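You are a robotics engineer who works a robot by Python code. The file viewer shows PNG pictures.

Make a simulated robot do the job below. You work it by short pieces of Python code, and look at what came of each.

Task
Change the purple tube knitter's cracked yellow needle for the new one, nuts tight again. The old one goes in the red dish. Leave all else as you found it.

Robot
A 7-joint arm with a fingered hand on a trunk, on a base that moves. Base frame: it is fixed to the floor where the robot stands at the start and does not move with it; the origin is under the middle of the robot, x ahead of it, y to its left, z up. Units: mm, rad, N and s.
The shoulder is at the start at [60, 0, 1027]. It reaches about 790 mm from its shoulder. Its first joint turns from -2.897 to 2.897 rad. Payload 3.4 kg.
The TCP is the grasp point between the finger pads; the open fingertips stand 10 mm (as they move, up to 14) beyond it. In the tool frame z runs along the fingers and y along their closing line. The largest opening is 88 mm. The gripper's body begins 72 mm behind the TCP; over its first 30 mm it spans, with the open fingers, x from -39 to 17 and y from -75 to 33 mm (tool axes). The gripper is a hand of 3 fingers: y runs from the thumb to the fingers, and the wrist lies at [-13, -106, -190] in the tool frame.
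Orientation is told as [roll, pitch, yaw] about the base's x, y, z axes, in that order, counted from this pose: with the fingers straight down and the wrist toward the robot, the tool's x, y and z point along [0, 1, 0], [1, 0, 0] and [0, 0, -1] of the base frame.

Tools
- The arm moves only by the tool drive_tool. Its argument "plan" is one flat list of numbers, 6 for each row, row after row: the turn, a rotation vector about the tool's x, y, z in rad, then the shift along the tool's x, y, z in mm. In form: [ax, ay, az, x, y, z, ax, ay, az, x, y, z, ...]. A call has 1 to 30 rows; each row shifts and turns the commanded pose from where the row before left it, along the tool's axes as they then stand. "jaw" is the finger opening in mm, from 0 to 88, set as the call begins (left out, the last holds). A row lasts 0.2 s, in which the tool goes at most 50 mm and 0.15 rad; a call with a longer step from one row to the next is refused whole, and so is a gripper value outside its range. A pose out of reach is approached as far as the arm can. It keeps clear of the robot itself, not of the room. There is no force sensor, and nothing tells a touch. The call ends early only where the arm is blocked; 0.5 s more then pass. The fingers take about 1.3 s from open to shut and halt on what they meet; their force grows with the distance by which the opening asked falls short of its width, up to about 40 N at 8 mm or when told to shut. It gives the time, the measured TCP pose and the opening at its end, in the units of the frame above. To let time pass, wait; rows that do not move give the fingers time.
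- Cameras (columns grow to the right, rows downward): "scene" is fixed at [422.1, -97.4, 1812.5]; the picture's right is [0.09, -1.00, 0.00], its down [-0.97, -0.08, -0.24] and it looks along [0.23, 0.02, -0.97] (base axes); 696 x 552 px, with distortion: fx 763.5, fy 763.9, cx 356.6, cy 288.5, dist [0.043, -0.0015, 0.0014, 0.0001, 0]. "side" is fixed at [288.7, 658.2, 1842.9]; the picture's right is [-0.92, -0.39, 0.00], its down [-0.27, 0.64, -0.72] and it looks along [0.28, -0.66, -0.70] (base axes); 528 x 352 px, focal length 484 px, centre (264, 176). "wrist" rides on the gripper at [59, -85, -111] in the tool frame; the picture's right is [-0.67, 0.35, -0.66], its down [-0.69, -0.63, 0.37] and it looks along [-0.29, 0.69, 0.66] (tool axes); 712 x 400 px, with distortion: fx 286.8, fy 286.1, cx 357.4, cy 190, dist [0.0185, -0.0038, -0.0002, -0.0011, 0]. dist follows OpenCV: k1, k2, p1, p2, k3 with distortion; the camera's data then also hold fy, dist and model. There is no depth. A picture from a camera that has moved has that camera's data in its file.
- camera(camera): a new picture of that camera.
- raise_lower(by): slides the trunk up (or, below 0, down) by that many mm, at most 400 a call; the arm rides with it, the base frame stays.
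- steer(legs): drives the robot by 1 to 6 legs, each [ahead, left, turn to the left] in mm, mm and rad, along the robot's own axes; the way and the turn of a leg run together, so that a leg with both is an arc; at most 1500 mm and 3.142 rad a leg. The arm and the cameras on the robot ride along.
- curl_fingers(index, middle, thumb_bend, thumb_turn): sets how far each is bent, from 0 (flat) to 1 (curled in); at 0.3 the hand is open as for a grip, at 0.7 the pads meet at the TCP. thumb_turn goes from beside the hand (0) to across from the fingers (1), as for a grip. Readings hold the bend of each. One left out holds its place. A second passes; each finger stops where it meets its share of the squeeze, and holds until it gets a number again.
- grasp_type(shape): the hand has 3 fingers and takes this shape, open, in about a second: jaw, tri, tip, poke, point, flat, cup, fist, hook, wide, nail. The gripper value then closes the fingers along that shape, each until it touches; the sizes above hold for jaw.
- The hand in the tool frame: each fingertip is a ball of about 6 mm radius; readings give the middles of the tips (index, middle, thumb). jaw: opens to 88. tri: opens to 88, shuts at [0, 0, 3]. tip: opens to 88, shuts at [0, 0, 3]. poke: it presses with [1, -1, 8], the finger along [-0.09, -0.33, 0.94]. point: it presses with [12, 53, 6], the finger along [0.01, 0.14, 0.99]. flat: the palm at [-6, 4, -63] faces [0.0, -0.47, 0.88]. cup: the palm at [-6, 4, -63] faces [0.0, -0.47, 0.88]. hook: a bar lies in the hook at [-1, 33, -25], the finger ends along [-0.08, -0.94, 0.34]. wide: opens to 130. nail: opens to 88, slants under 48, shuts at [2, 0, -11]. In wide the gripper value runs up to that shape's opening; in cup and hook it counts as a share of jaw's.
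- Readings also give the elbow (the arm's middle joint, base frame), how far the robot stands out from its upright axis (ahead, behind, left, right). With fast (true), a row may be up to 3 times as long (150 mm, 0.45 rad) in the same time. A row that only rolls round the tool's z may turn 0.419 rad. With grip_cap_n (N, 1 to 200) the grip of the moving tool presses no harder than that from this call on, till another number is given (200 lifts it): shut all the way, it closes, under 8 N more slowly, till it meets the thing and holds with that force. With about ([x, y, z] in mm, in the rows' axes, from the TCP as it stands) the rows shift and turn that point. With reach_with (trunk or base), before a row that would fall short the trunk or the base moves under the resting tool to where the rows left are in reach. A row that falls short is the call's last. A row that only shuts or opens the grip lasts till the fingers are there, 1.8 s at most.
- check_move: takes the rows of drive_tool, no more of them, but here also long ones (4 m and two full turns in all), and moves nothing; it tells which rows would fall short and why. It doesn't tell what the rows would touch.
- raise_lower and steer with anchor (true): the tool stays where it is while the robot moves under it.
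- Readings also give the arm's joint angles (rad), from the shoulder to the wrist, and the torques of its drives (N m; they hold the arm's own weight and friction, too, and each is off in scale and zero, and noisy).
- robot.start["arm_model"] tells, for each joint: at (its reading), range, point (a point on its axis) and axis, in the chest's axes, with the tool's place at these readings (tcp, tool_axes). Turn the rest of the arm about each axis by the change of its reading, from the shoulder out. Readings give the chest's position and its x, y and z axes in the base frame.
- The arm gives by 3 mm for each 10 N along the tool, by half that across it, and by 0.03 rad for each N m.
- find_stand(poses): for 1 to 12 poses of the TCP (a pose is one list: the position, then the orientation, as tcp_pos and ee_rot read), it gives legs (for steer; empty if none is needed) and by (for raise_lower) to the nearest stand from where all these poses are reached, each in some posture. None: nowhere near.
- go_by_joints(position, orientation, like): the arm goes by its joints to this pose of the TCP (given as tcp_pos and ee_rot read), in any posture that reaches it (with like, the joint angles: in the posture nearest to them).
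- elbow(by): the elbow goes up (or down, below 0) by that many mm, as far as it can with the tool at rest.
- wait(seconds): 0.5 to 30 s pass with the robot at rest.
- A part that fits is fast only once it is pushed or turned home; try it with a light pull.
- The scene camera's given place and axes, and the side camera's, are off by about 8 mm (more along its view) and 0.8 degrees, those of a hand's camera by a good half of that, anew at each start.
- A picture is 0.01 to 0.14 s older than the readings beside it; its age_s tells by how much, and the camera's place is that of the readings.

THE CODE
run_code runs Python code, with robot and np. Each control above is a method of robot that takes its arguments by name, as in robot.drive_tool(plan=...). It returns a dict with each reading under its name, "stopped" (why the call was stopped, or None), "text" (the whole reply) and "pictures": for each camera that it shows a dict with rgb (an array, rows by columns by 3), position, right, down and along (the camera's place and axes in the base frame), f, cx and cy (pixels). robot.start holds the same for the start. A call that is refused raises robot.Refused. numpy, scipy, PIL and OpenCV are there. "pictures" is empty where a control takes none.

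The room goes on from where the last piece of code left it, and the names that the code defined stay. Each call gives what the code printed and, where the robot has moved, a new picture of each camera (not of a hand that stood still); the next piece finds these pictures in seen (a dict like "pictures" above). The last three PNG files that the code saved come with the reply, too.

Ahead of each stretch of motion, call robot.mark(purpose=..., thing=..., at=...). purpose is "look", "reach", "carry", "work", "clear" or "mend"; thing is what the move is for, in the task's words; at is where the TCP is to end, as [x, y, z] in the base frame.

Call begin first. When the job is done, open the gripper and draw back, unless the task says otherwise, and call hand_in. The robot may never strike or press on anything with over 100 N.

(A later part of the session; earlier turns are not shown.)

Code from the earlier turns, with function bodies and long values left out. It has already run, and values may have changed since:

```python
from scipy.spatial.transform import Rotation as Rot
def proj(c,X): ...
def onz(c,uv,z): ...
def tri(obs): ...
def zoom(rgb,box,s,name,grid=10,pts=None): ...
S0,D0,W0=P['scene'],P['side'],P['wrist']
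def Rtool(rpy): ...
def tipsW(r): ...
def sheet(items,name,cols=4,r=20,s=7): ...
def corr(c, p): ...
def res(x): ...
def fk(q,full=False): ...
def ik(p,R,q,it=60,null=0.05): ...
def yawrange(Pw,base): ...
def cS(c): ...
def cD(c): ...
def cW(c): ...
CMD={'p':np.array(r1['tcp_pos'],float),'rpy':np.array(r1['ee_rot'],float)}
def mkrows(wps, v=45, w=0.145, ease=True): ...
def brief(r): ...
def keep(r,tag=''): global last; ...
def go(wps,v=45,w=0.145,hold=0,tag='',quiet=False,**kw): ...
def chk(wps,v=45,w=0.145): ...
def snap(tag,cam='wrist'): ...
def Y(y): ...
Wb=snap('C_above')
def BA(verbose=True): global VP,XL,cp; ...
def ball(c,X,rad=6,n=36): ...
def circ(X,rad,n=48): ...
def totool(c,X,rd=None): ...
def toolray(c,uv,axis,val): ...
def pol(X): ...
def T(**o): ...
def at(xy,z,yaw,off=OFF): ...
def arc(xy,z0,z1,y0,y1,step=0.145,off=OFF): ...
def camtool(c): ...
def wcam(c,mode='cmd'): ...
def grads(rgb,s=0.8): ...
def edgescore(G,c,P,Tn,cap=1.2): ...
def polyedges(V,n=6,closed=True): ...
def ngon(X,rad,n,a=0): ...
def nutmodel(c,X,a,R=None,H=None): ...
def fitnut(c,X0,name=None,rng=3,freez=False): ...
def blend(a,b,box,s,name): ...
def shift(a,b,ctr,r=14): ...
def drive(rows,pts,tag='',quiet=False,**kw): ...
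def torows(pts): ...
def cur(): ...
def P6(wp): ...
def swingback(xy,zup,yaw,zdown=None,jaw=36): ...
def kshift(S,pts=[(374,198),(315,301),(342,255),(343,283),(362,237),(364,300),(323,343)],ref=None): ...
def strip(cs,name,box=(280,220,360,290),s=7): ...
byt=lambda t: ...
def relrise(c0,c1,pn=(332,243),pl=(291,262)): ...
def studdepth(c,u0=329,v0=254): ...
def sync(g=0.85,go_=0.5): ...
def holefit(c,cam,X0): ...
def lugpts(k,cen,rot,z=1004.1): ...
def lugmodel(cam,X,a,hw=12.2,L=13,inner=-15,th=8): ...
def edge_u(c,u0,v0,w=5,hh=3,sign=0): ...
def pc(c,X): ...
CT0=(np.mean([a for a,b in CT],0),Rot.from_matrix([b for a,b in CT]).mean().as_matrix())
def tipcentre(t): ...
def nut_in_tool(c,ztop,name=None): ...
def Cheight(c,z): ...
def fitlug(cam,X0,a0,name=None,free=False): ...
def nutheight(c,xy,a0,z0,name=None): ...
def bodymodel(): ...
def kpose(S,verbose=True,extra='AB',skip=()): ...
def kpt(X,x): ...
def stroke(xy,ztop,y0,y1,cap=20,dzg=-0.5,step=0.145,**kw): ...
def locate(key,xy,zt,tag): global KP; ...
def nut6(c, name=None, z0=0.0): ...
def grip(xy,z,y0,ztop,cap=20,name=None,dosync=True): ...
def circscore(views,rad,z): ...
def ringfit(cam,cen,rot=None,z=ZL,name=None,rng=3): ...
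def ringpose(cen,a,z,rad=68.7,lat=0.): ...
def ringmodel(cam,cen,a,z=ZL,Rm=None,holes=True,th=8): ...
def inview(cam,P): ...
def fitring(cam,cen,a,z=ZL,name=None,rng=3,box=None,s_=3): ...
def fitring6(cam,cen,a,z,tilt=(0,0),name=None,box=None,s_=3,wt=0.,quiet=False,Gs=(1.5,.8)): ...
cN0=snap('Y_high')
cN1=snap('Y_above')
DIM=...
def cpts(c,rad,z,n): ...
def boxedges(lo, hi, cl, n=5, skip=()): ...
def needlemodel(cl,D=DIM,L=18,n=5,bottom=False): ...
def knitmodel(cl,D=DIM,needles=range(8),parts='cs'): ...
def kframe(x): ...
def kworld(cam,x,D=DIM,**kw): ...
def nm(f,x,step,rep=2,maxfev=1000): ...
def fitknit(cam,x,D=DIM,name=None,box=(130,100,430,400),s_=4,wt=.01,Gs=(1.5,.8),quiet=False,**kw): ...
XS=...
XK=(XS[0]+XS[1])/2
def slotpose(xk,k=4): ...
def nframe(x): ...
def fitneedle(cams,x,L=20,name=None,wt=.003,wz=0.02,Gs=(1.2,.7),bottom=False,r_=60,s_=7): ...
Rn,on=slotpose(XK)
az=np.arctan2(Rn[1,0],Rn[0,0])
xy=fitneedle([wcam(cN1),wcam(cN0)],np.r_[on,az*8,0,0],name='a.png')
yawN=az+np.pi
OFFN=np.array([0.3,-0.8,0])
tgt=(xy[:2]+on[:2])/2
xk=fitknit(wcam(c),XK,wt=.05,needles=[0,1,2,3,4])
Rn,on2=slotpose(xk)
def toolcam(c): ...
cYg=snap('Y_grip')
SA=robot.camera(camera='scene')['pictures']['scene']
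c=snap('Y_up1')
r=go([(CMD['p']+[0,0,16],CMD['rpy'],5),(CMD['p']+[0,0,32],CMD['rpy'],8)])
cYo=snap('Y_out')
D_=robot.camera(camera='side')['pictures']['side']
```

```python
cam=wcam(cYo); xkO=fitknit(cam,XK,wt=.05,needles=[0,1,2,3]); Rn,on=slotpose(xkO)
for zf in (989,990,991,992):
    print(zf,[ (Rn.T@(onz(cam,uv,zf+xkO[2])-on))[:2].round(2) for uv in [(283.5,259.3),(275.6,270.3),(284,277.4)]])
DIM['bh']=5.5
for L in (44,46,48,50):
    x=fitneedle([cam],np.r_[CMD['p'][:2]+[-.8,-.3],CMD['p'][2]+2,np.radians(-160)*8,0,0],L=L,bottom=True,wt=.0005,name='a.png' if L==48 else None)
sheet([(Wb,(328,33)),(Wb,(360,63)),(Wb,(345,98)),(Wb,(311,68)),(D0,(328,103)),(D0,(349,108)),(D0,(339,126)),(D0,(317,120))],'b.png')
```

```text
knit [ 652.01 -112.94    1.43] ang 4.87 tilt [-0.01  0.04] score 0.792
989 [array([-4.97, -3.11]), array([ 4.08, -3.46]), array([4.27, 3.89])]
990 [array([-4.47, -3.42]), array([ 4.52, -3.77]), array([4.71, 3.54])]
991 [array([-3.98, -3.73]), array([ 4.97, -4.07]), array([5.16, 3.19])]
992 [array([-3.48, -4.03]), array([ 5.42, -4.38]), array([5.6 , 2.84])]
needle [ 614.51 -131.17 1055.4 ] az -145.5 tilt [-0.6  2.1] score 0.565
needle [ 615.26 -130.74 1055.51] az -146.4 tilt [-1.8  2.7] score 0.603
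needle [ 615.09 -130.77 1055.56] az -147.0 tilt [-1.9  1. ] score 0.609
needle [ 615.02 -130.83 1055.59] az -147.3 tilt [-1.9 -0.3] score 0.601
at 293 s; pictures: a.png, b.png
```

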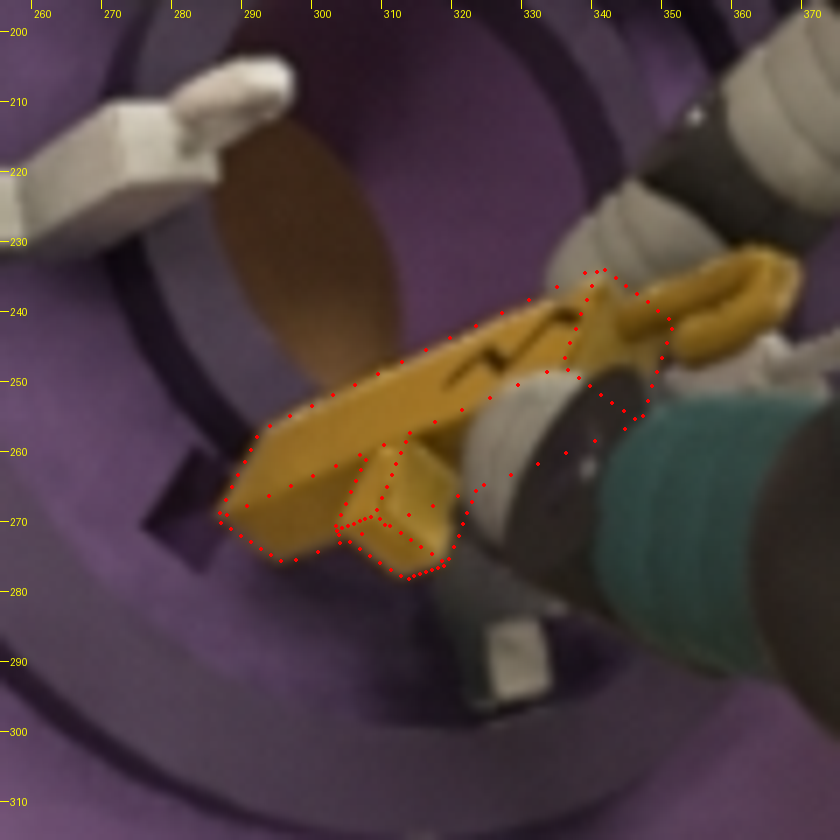

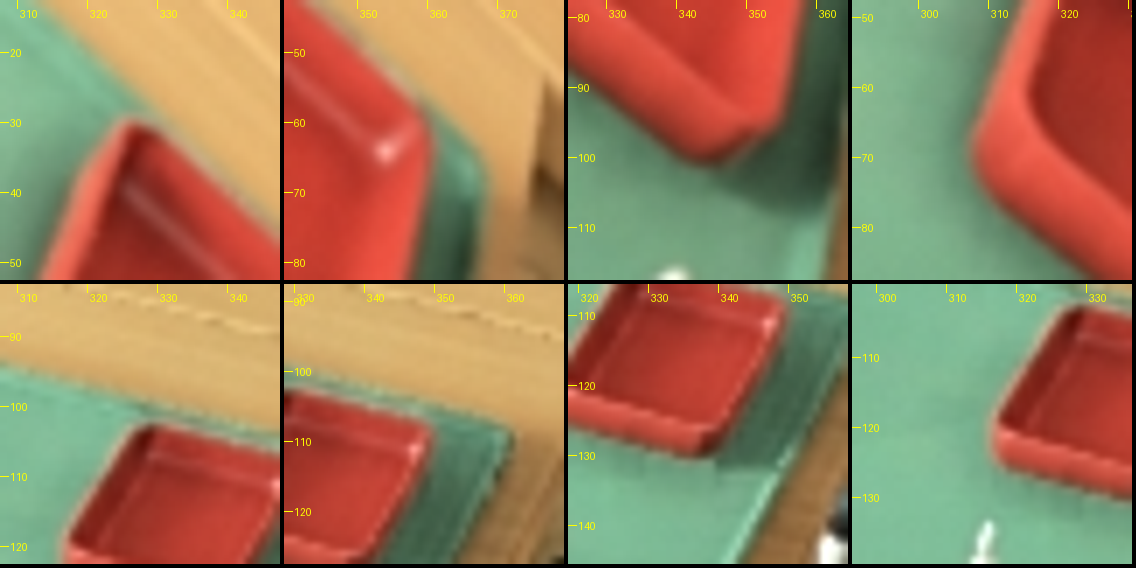

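```python
d1=T(Wb=(326.5,30),D=(328,102.7)); d2=T(Wb=(360,60),D=(349.3,107.8)); d3=T(Wb=(353.5,95),D=(339.5,125)); d4=T(Wb=(314,63),D=(317,120.3))
DC=(d1+d2+d3+d4)/4; print(DC)
lean=-0.7
Rl=Rtool([lean,0,0.0]); print(Rl@[0,0,46],Rl@[59,-85,-111],Rl@[-13,-106,-190])
foot=np.array([DC[0],DC[1]-33,912.0]); pD=foot-Rl@[0,-1,46]; print(pD)
path=[(CMD['p']+[0,0,32],CMD['rpy'],20),([600,-300,1085],[-0.2,0,0.3]),([pD[0],pD[1]+25,1030],[-0.6,0,0.05]),(pD+[0,0,40],[lean,0,0]),(pD+[0,0,14],[lean,0,0],14)]
print(chk(path+[(pD,[lean,0,0])],v=100,w=.3))
```

```text
[ 614.7 -609.3  922.5] [493.9 -94.3 922.5] [array([ 0. , -0.1]), array([0. , 0.1])]
[ 542.1 -604.5  926.2] [ 499.9 -102.7  926.2] [array([ 0.1, -0.3]), array([0. , 0.2])]
[ 543.7 -503.3  928.4] [ 401.4 -105.7  928.4] [array([ 0.2, -0.5]), array([-0. ,  0.3])]
[ 617.3 -507.5  923.2] [392.3 -95.1 923.2] [array([-0.3,  0.7]), array([ 0. , -0.3])]
[ 579.448 -556.173  925.062]
[  0.    -29.634 -35.183] [-85.    116.634  46.889] [-106.     112.458  153.695]
[ 580.448 -559.539  947.183]
every row is in reach
fingertips at the last pose, as now bent (base frame): [[588.0, -562.0, 943.0], [579.0, -534.0, 989.0], [571.0, -561.0, 945.0]]
at 293 s; pictures: scene, wrist, side
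```

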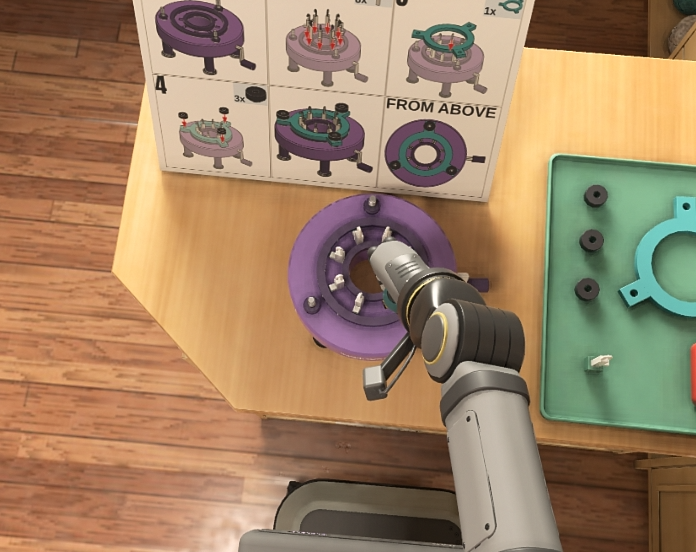

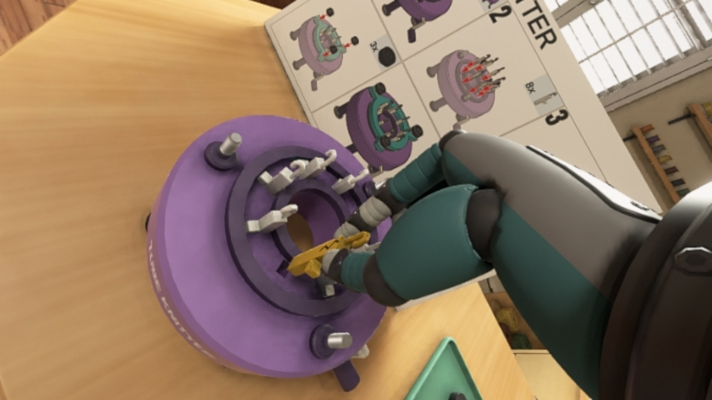

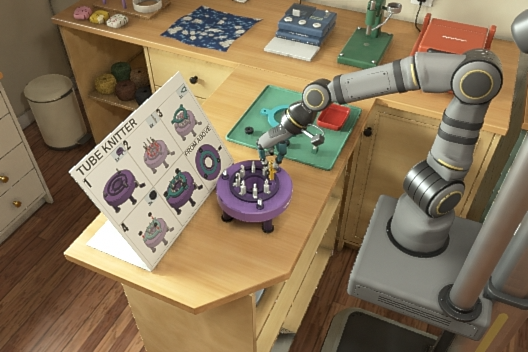

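```python
lean=-0.85; Rl=Rtool([lean,0,0.0]); foot=np.array([DC[0]+1,DC[1]-31,912.0]); pD=foot-Rl@[0,-1,46]; print(pD)
path=[(CMD['p']+[0,0,32],CMD['rpy'],20),([602,-300,1085],[-0.2,0,0.3]),([pD[0],pD[1]+30,1025],[-0.7,0,0.05]),(pD+[0,0,40],[lean,0,0]),(pD+[0,0,12],[lean,0,0],14)]
t=chk(path+[(pD,[lean,0,0])],v=100,w=.3); print(t)
if t.startswith('every'):
    r=go(path)
    c=snap('Y_dish'); zoom(c['rgb'],(150,130,450,400),4,'a.png',grid=20,pts=proj(wcam(c,'read'),[d1,d2,d3,d4,foot]))
    S_slot=robot.camera(camera='scene')['pictures']['scene']; zoom(S_slot['rgb'],(330,260,430,340),11,'b.png')
```

```text
[ 581.448 -552.614  942.359]
every row is in reach
fingertips at the last pose, as now bent (base frame): [[589.0, -556.0, 938.0], [580.0, -521.0, 979.0], [572.0, -555.0, 940.0]]
t 296.7 tcp [583.2, -554.4, 951.5] rot [-0.853, 0.003, 0.0] err [ 1.8 -1.8 -2.9] [-0.003  0.003  0.   ] gap 5.5 stop None
at 297 s; pictures: scene, wrist, side, a.png, b.png
```

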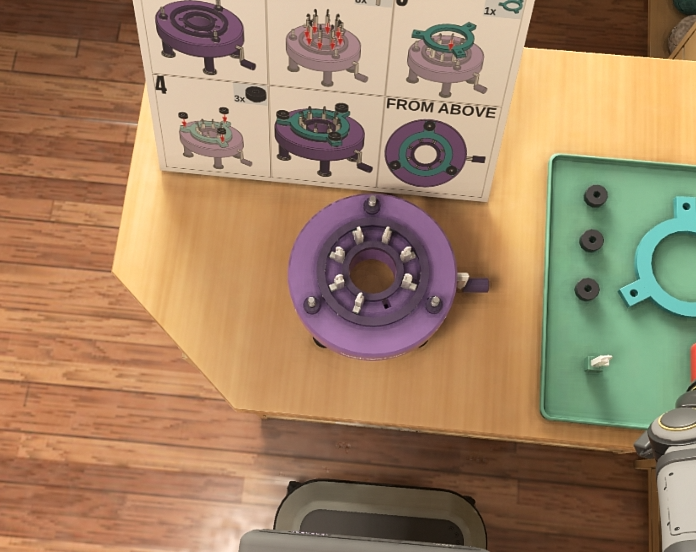

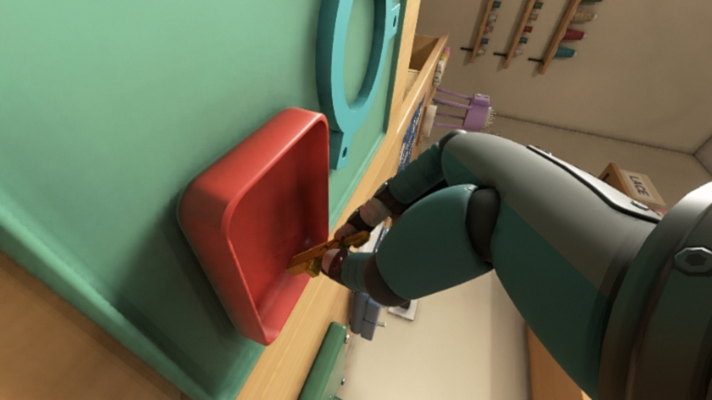

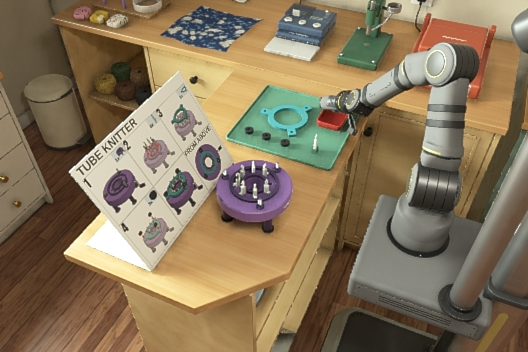

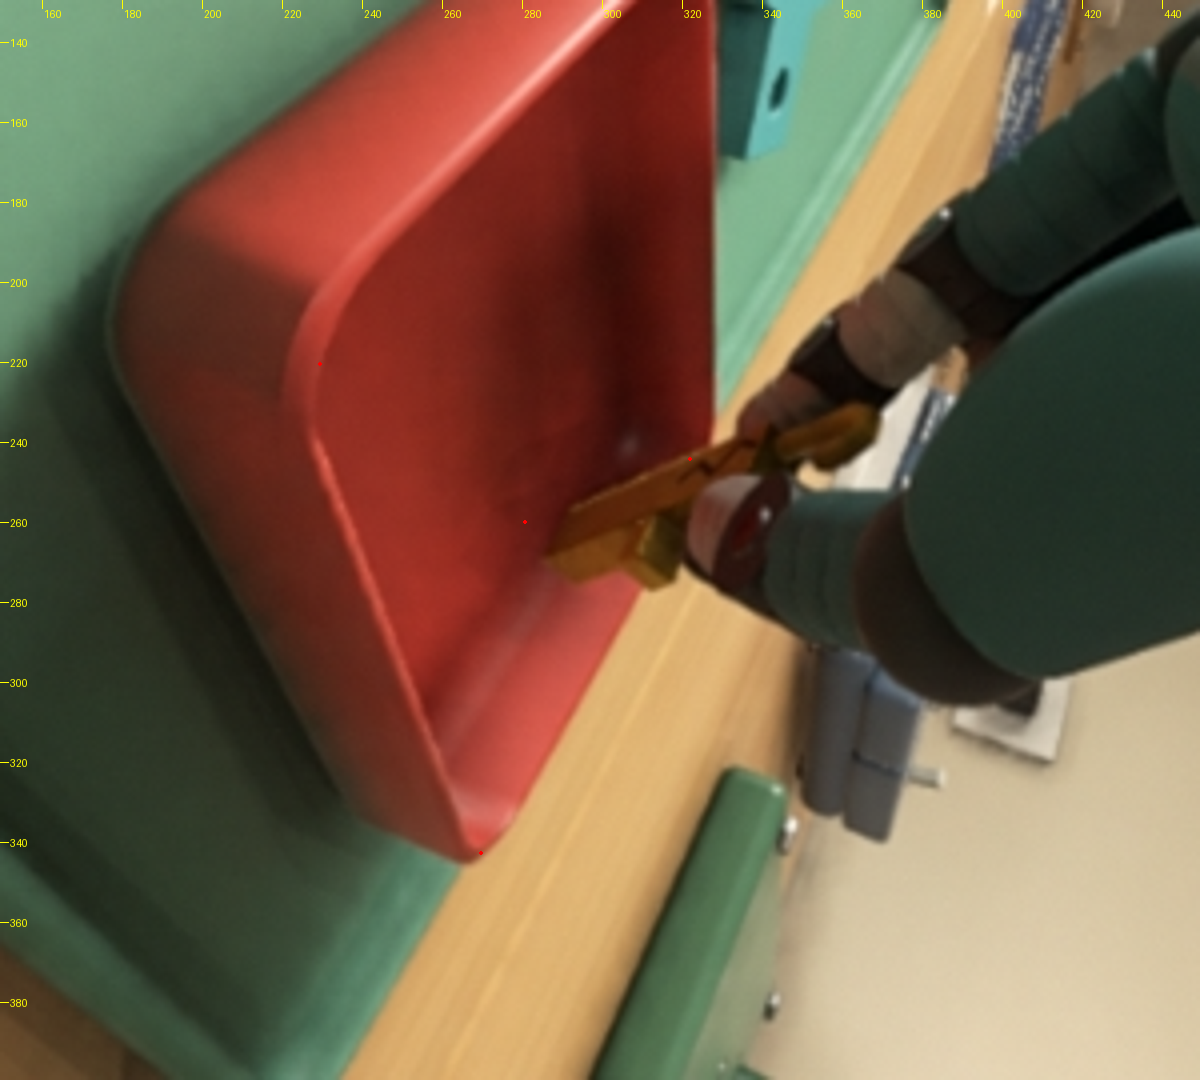

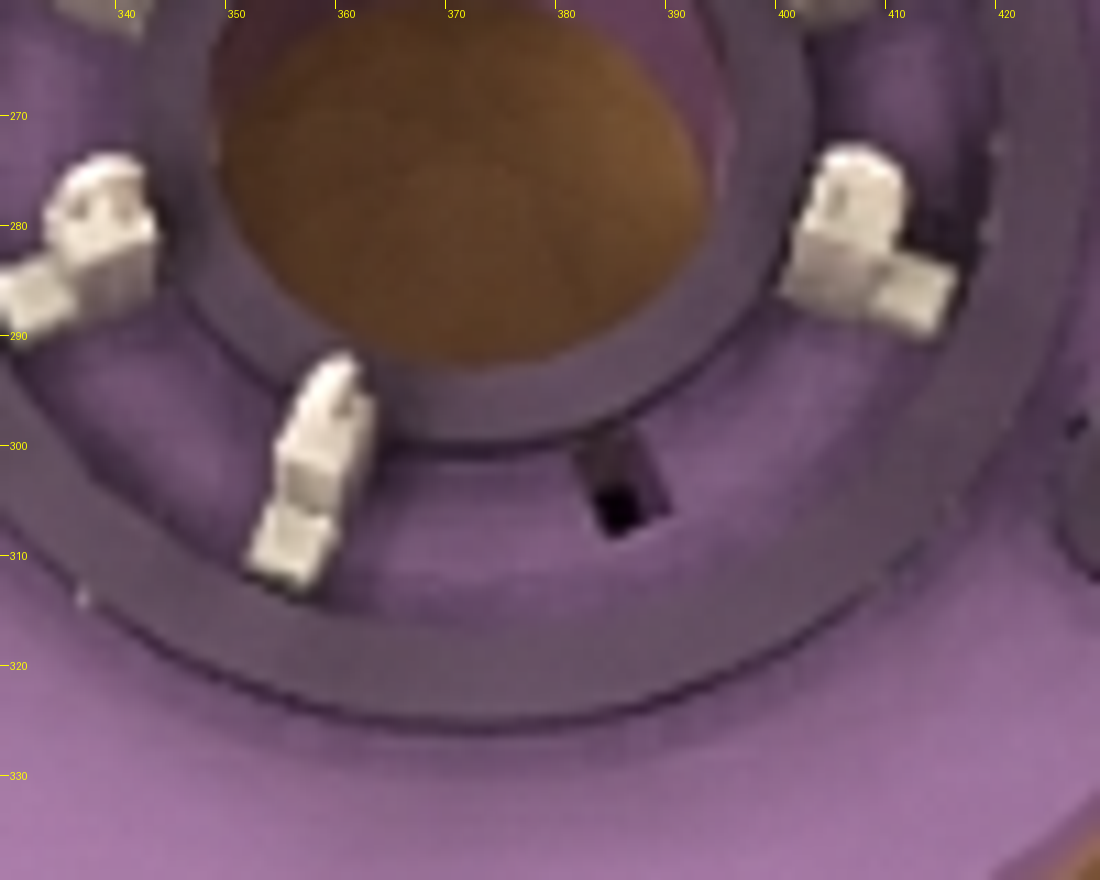

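```python
r=go([(CMD['p']+[0,1,-9.5],CMD['rpy'],4)])
robot.mark(purpose='clear',thing='cracked yellow needle',at=[582,-530,990])
r=go([],hold=2,jaw=26)
c=snap('Y_laid'); zoom(c['rgb'],(150,90,450,370),4,'a.png',grid=20)
```

```text
t 297.7 tcp [583.7, -552.9, 943.2] rot [-0.851, 0.004, 0.001] err [ 2.3 -1.3 -1.7] [-0.001  0.004  0.001] gap 5.5 stop None
t 299.5 tcp [583.8, -552.9, 943.4] rot [-0.853, 0.003, 0.0] err [ 2.4 -1.3 -1.5] [-0.003  0.003  0.   ] gap 24.3 stop None
at 300 s; pictures: scene, wrist, side, a.png
```

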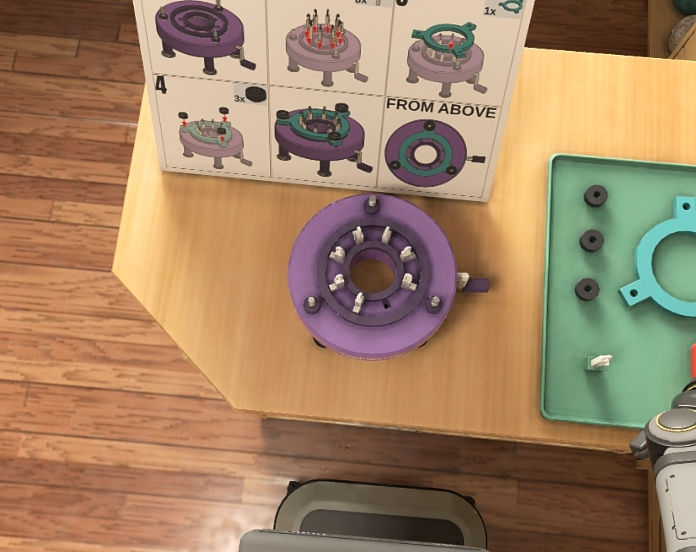

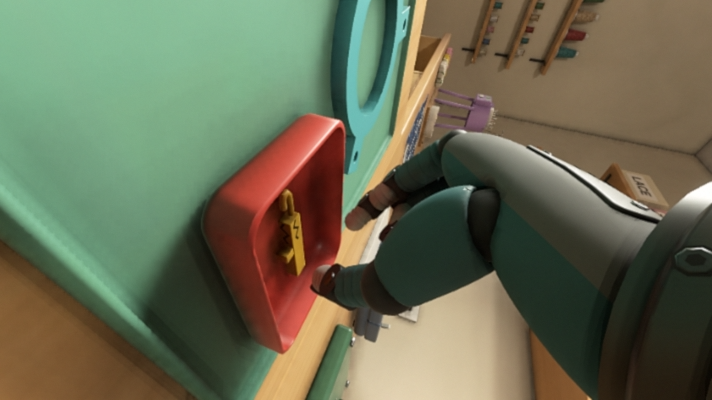

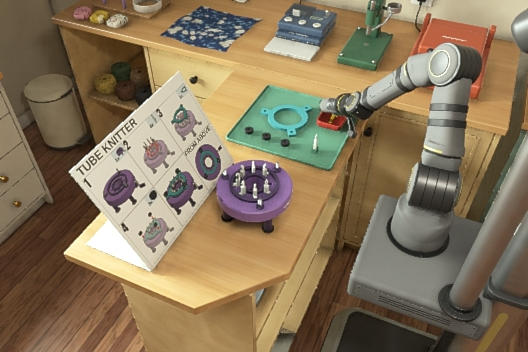

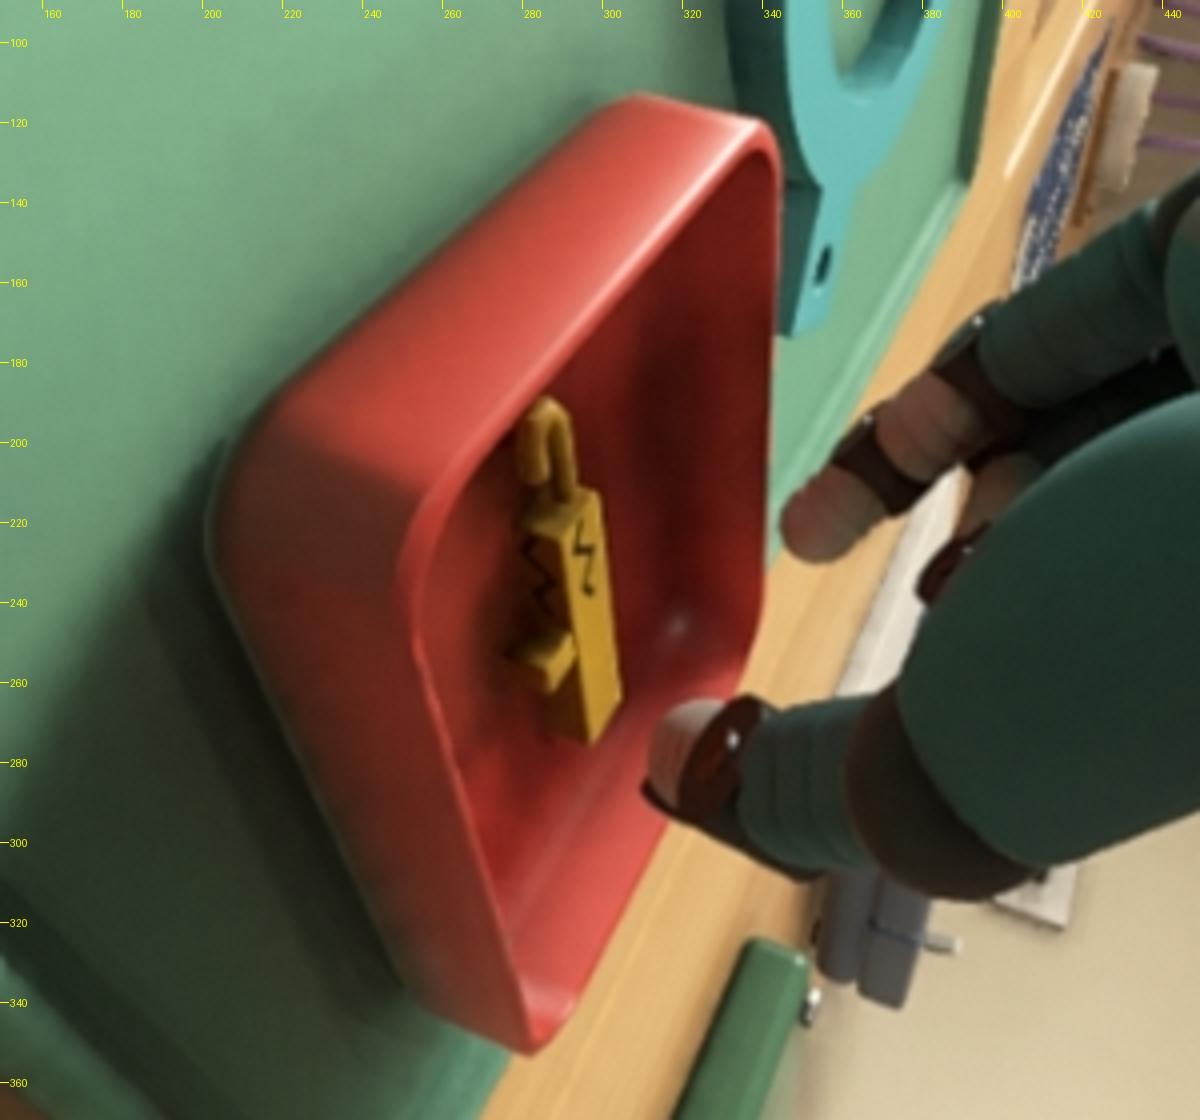

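```python
xn=fitneedle([VP['c1'],VP['Wb'],VP['Wa'],VP['S']],np.r_[582.5,-382.7,954.3,np.radians(-91.5)*8,0,0],L=30,name='b.png',r_=40,s_=10)
yawP=xn[3]/8+np.pi; yawP=np.clip(yawP,1.48,1.6); print(yawP)
robot.mark(purpose='reach',thing='new needle',at=[582,-383,952])
path=[(CMD['p']+[0,8,45],[-0.7,0,0.1]),([582,-470,1025],[-0.2,0,0.8]),at(xn[:2],1012,yawP-.1,OFFN),at(xn[:2],986,yawP,OFFN)]
t=chk(path+[at(xn[:2],950,yawP,OFFN)],v=100,w=.3); print(t)
if t.startswith('every'):
    r=go(path,jaw=19)
    c=snap('N_above'); cNa=c
    x=fitneedle([wcam(c)],xn,L=32,name='a.png',wz=.01)
```

```text
needle [ 581.84 -384.15  953.95] az -88.1 tilt [-0.   0.7] score 0.703
1.6
every row is in reach
fingertips at the last pose, as now bent (base frame): [[583.0, -365.0, 945.0], [590.0, -387.0, 990.0], [584.0, -404.0, 946.0]]
t 303.3 tcp [583.6, -383.6, 984.6] rot [-0.002, -0.001, 1.602] err [ 1.5 -0.3 -1.4] [-0.002 -0.001  0.002] gap 15.3 stop None
needle [ 581.07 -382.5   953.89] az -88.5 tilt [-0.5 -0.2] score 0.587
at 303 s; pictures: scene, wrist, side, b.png, a.png
```

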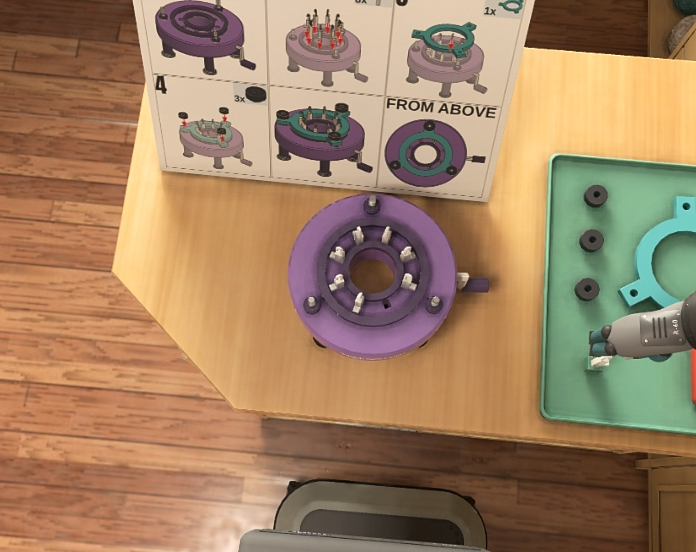

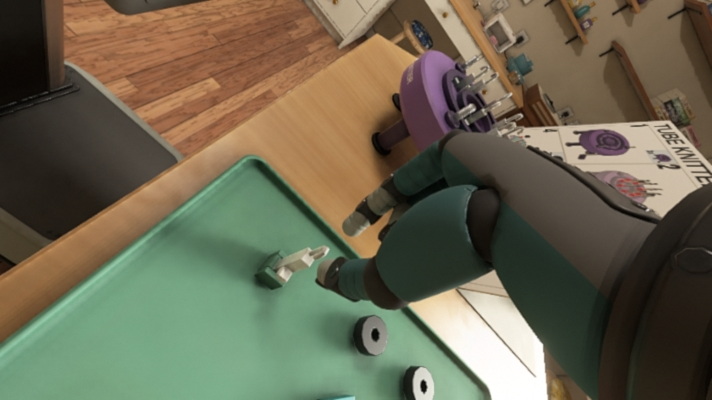

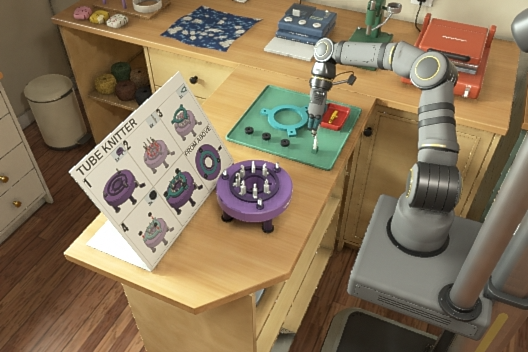

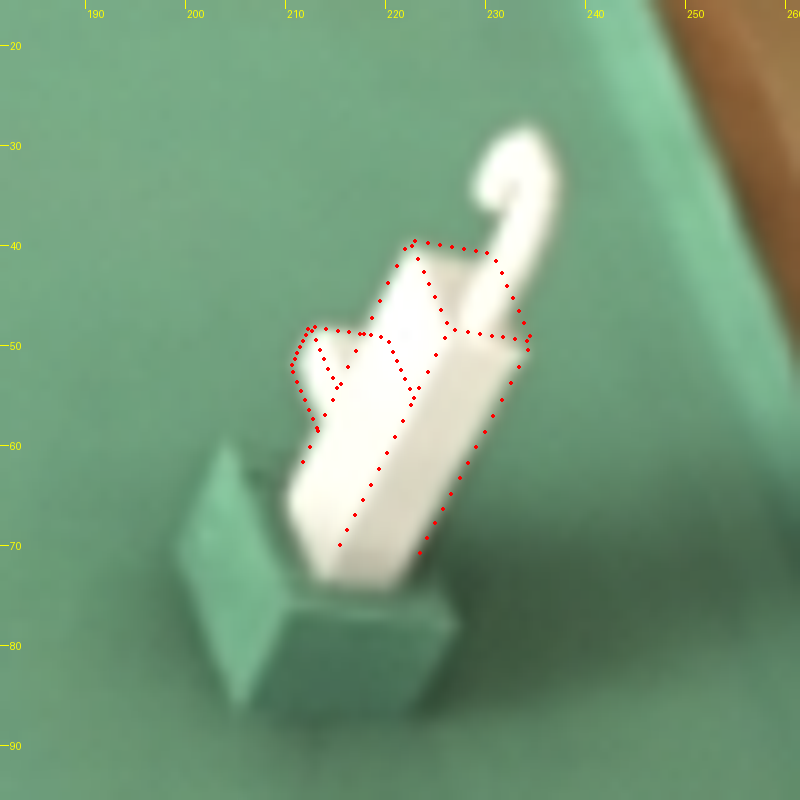

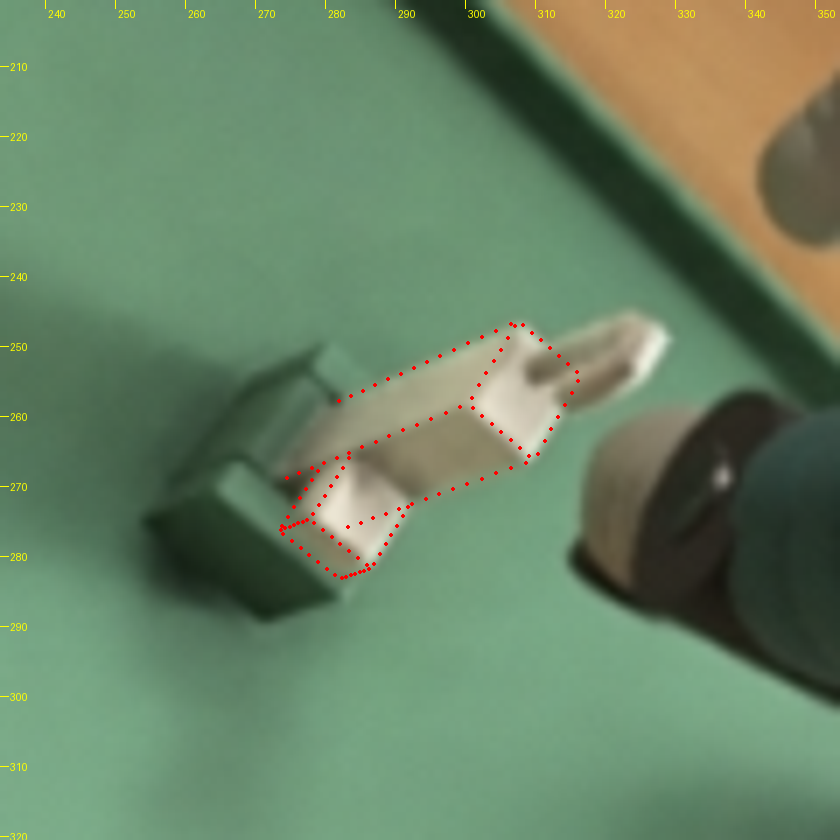

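```python
NP=np.array([580.5,-383.3])
r=go([at(NP,975,1.6,OFFN),at(NP,952.3,1.6,OFFN)],v=7); print(r['fingertips'])
c=snap('N_low')
x=fitneedle([wcam(c)],np.r_[NP,955.2,np.radians(-88.3)*8,0,0],L=32,name='a.png',wz=.05)
print('needle in tool',Rtool(CMD['rpy']).T@(x[:3]-CMD['p']))
cy=byt('Y_low'); x2=fitneedle([wcam(cy)],np.r_[on2[:2],1015,np.radians(-147)*8,0,0],L=20,wz=.05); print('yellow was',Rtool(cy['cmd'][1]).T@(x2[:3]-cy['cmd'][0]))
strip([cy,c],'b.png',box=(270,190,400,320),s=4)
```

```text
t 305.5 tcp [581.9, -383.1, 950.4] rot [-0.002, 0.001, 1.598] err [ 1.1 -0.6 -1.9] [-0.002  0.001 -0.002] gap 15.3 stop None
[[0.2, 15.8, 4.2], [-7.2, -3.0, -39.9], [0.2, -16.7, 2.9]]
needle [ 582.01 -382.51  955.18] az -88.2 tilt [ 2.6 -1.9] score 0.527
needle in tool [-1.236 -0.052 -2.877]
needle [ 616.78 -130.31 1014.92] az -144.0 tilt [ 2.9 -3.8] score 0.594
yellow was [ 0.774  0.545 -2.32 ]
at 305 s; pictures: scene, wrist, side, a.png, b.png
```

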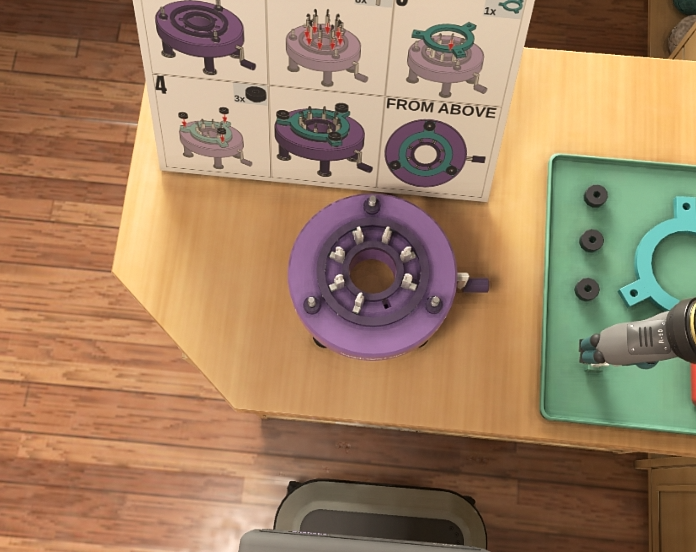

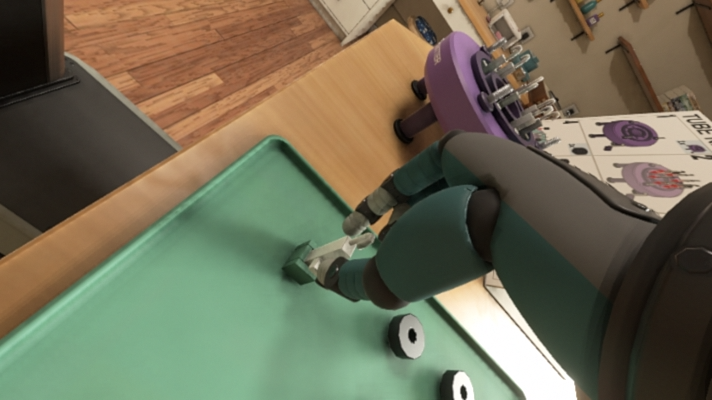

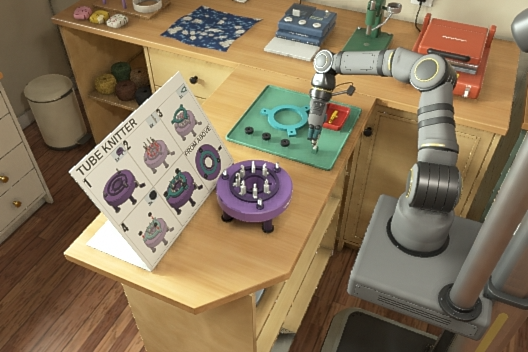

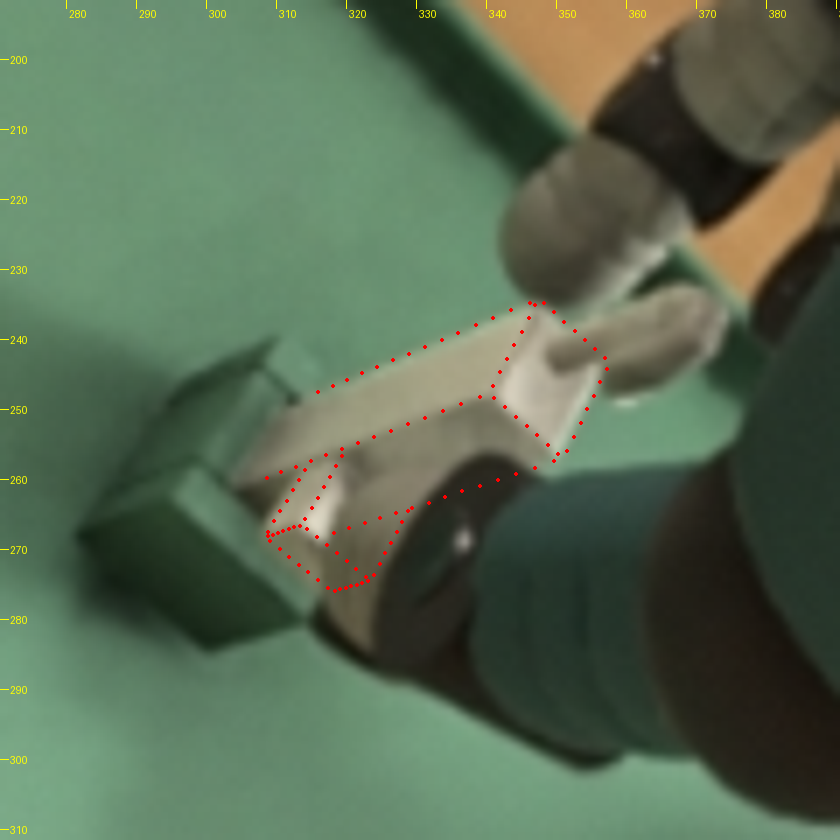

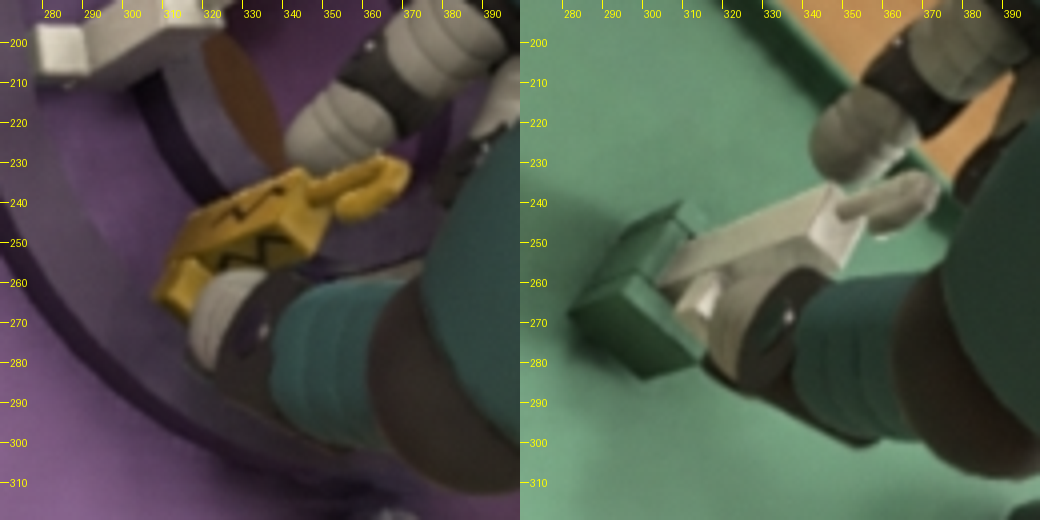

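```python
r=go([(CMD['p']+Rtool(CMD['rpy'])@[-1.6,0.3,0],CMD['rpy'])])
c=snap('N_low2'); x=fitneedle([wcam(c)],x,L=32,wz=.05); nt=Rtool(CMD['rpy']).T@(x[:3]-CMD['p']); print('needle in tool',nt)
if abs(nt[0]-.3)<1.1:
    r=go([],hold=1,jaw=0,grip_cap_n=9); print(r['fingertips'])
    c=snap('N_grip'); x=fitneedle([wcam(c)],x,L=32,wz=.05,name='a.png'); print('needle in tool',Rtool(CMD['rpy']).T@(x[:3]-CMD['p']))
```

```text
t 306.0 tcp [582.5, -382.7, 951.2] rot [-0.001, -0.001, 1.598] err [ 0.1 -0.6 -1.1] [-0.001 -0.001 -0.002] gap 15.3 stop None
needle [ 581.69 -382.99  955.14] az -91.4 tilt [ 1.7 -1.4] score 0.52
needle in tool [ 0.706 -0.821 -2.844]
t 307.3 tcp [582.4, -382.8, 951.1] rot [-0.001, 0.001, 1.598] err [ 0.  -0.7 -1.2] [-0.001  0.001 -0.002] gap 4.5 stop None
[[1.3, 7.4, 3.0], [-7.2, -3.0, -43.8], [-0.2, -7.5, 1.7]]
needle [ 581.98 -380.37  955.13] az -86.2 tilt [-0.9 -1.4] score 0.577
needle in tool [ 0.333  1.788 -2.831]
at 307 s; pictures: scene, wrist, side, a.png
```

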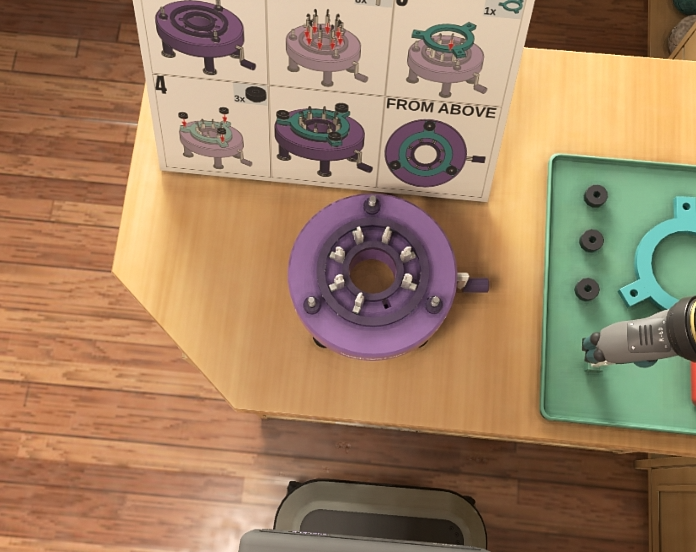

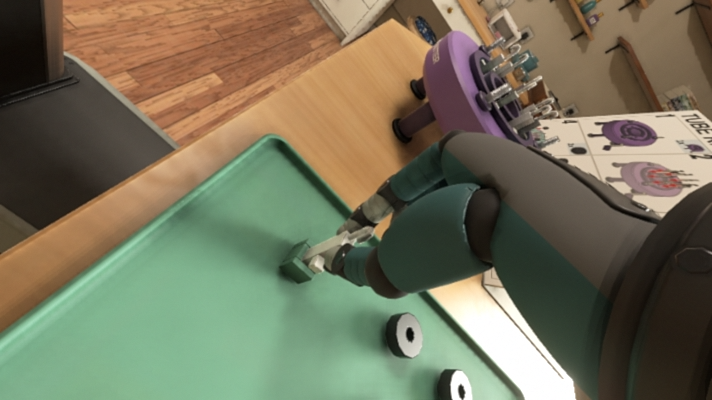

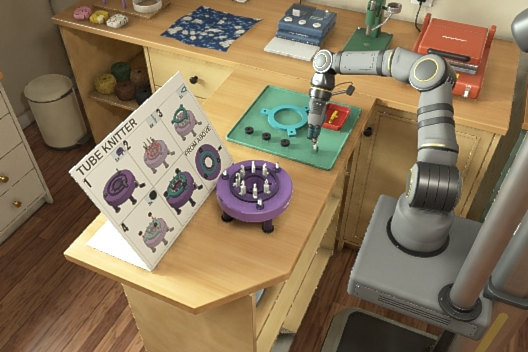

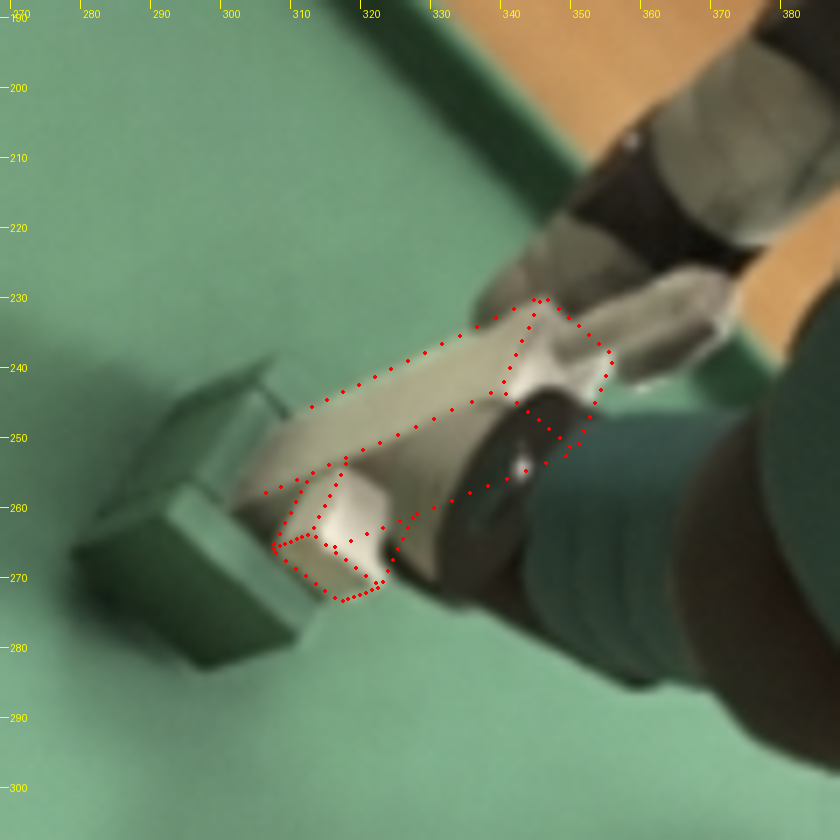

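```python
robot.mark(purpose='carry',thing='new needle',at=[616,-131,1013])
Rn,on=slotpose(XK); yawN=np.arctan2(Rn[1,0],Rn[0,0])+np.pi
r=go([(CMD['p']+[0,0,10],CMD['rpy'],5),(CMD['p']+[0,0,28],CMD['rpy'],9)]); print(r['fingertips'])
cNu=snap('N_up')
x=fitneedle([wcam(cNu)],np.r_[x[:2],x[2]+28,x[3:]],L=48,bottom=True,wz=.05,wt=.0005,name='a.png'); print('needle in tool',Rtool(CMD['rpy']).T@(x[:3]-CMD['p']))
S_=robot.camera(camera='scene')['pictures']['scene']; zoom(S_['rgb'],(570,325,640,385),14,'b.png')
```

```text
t 308.6 tcp [581.0, -380.5, 979.1] rot [-0.003, 0.001, 1.598] err [-1.4  1.6 -1.2] [-0.003  0.001 -0.002] gap 4.6 stop None
[[1.3, 7.4, 3.0], [-7.3, -3.2, -48.1], [-0.2, -7.5, 1.7]]
needle [ 582.32 -379.72  983.09] az -85.6 tilt [-3.5  0.1] score 0.544
needle in tool [-0.022  2.43  -2.789]
at 309 s; pictures: scene, wrist, side, a.png, b.png
```

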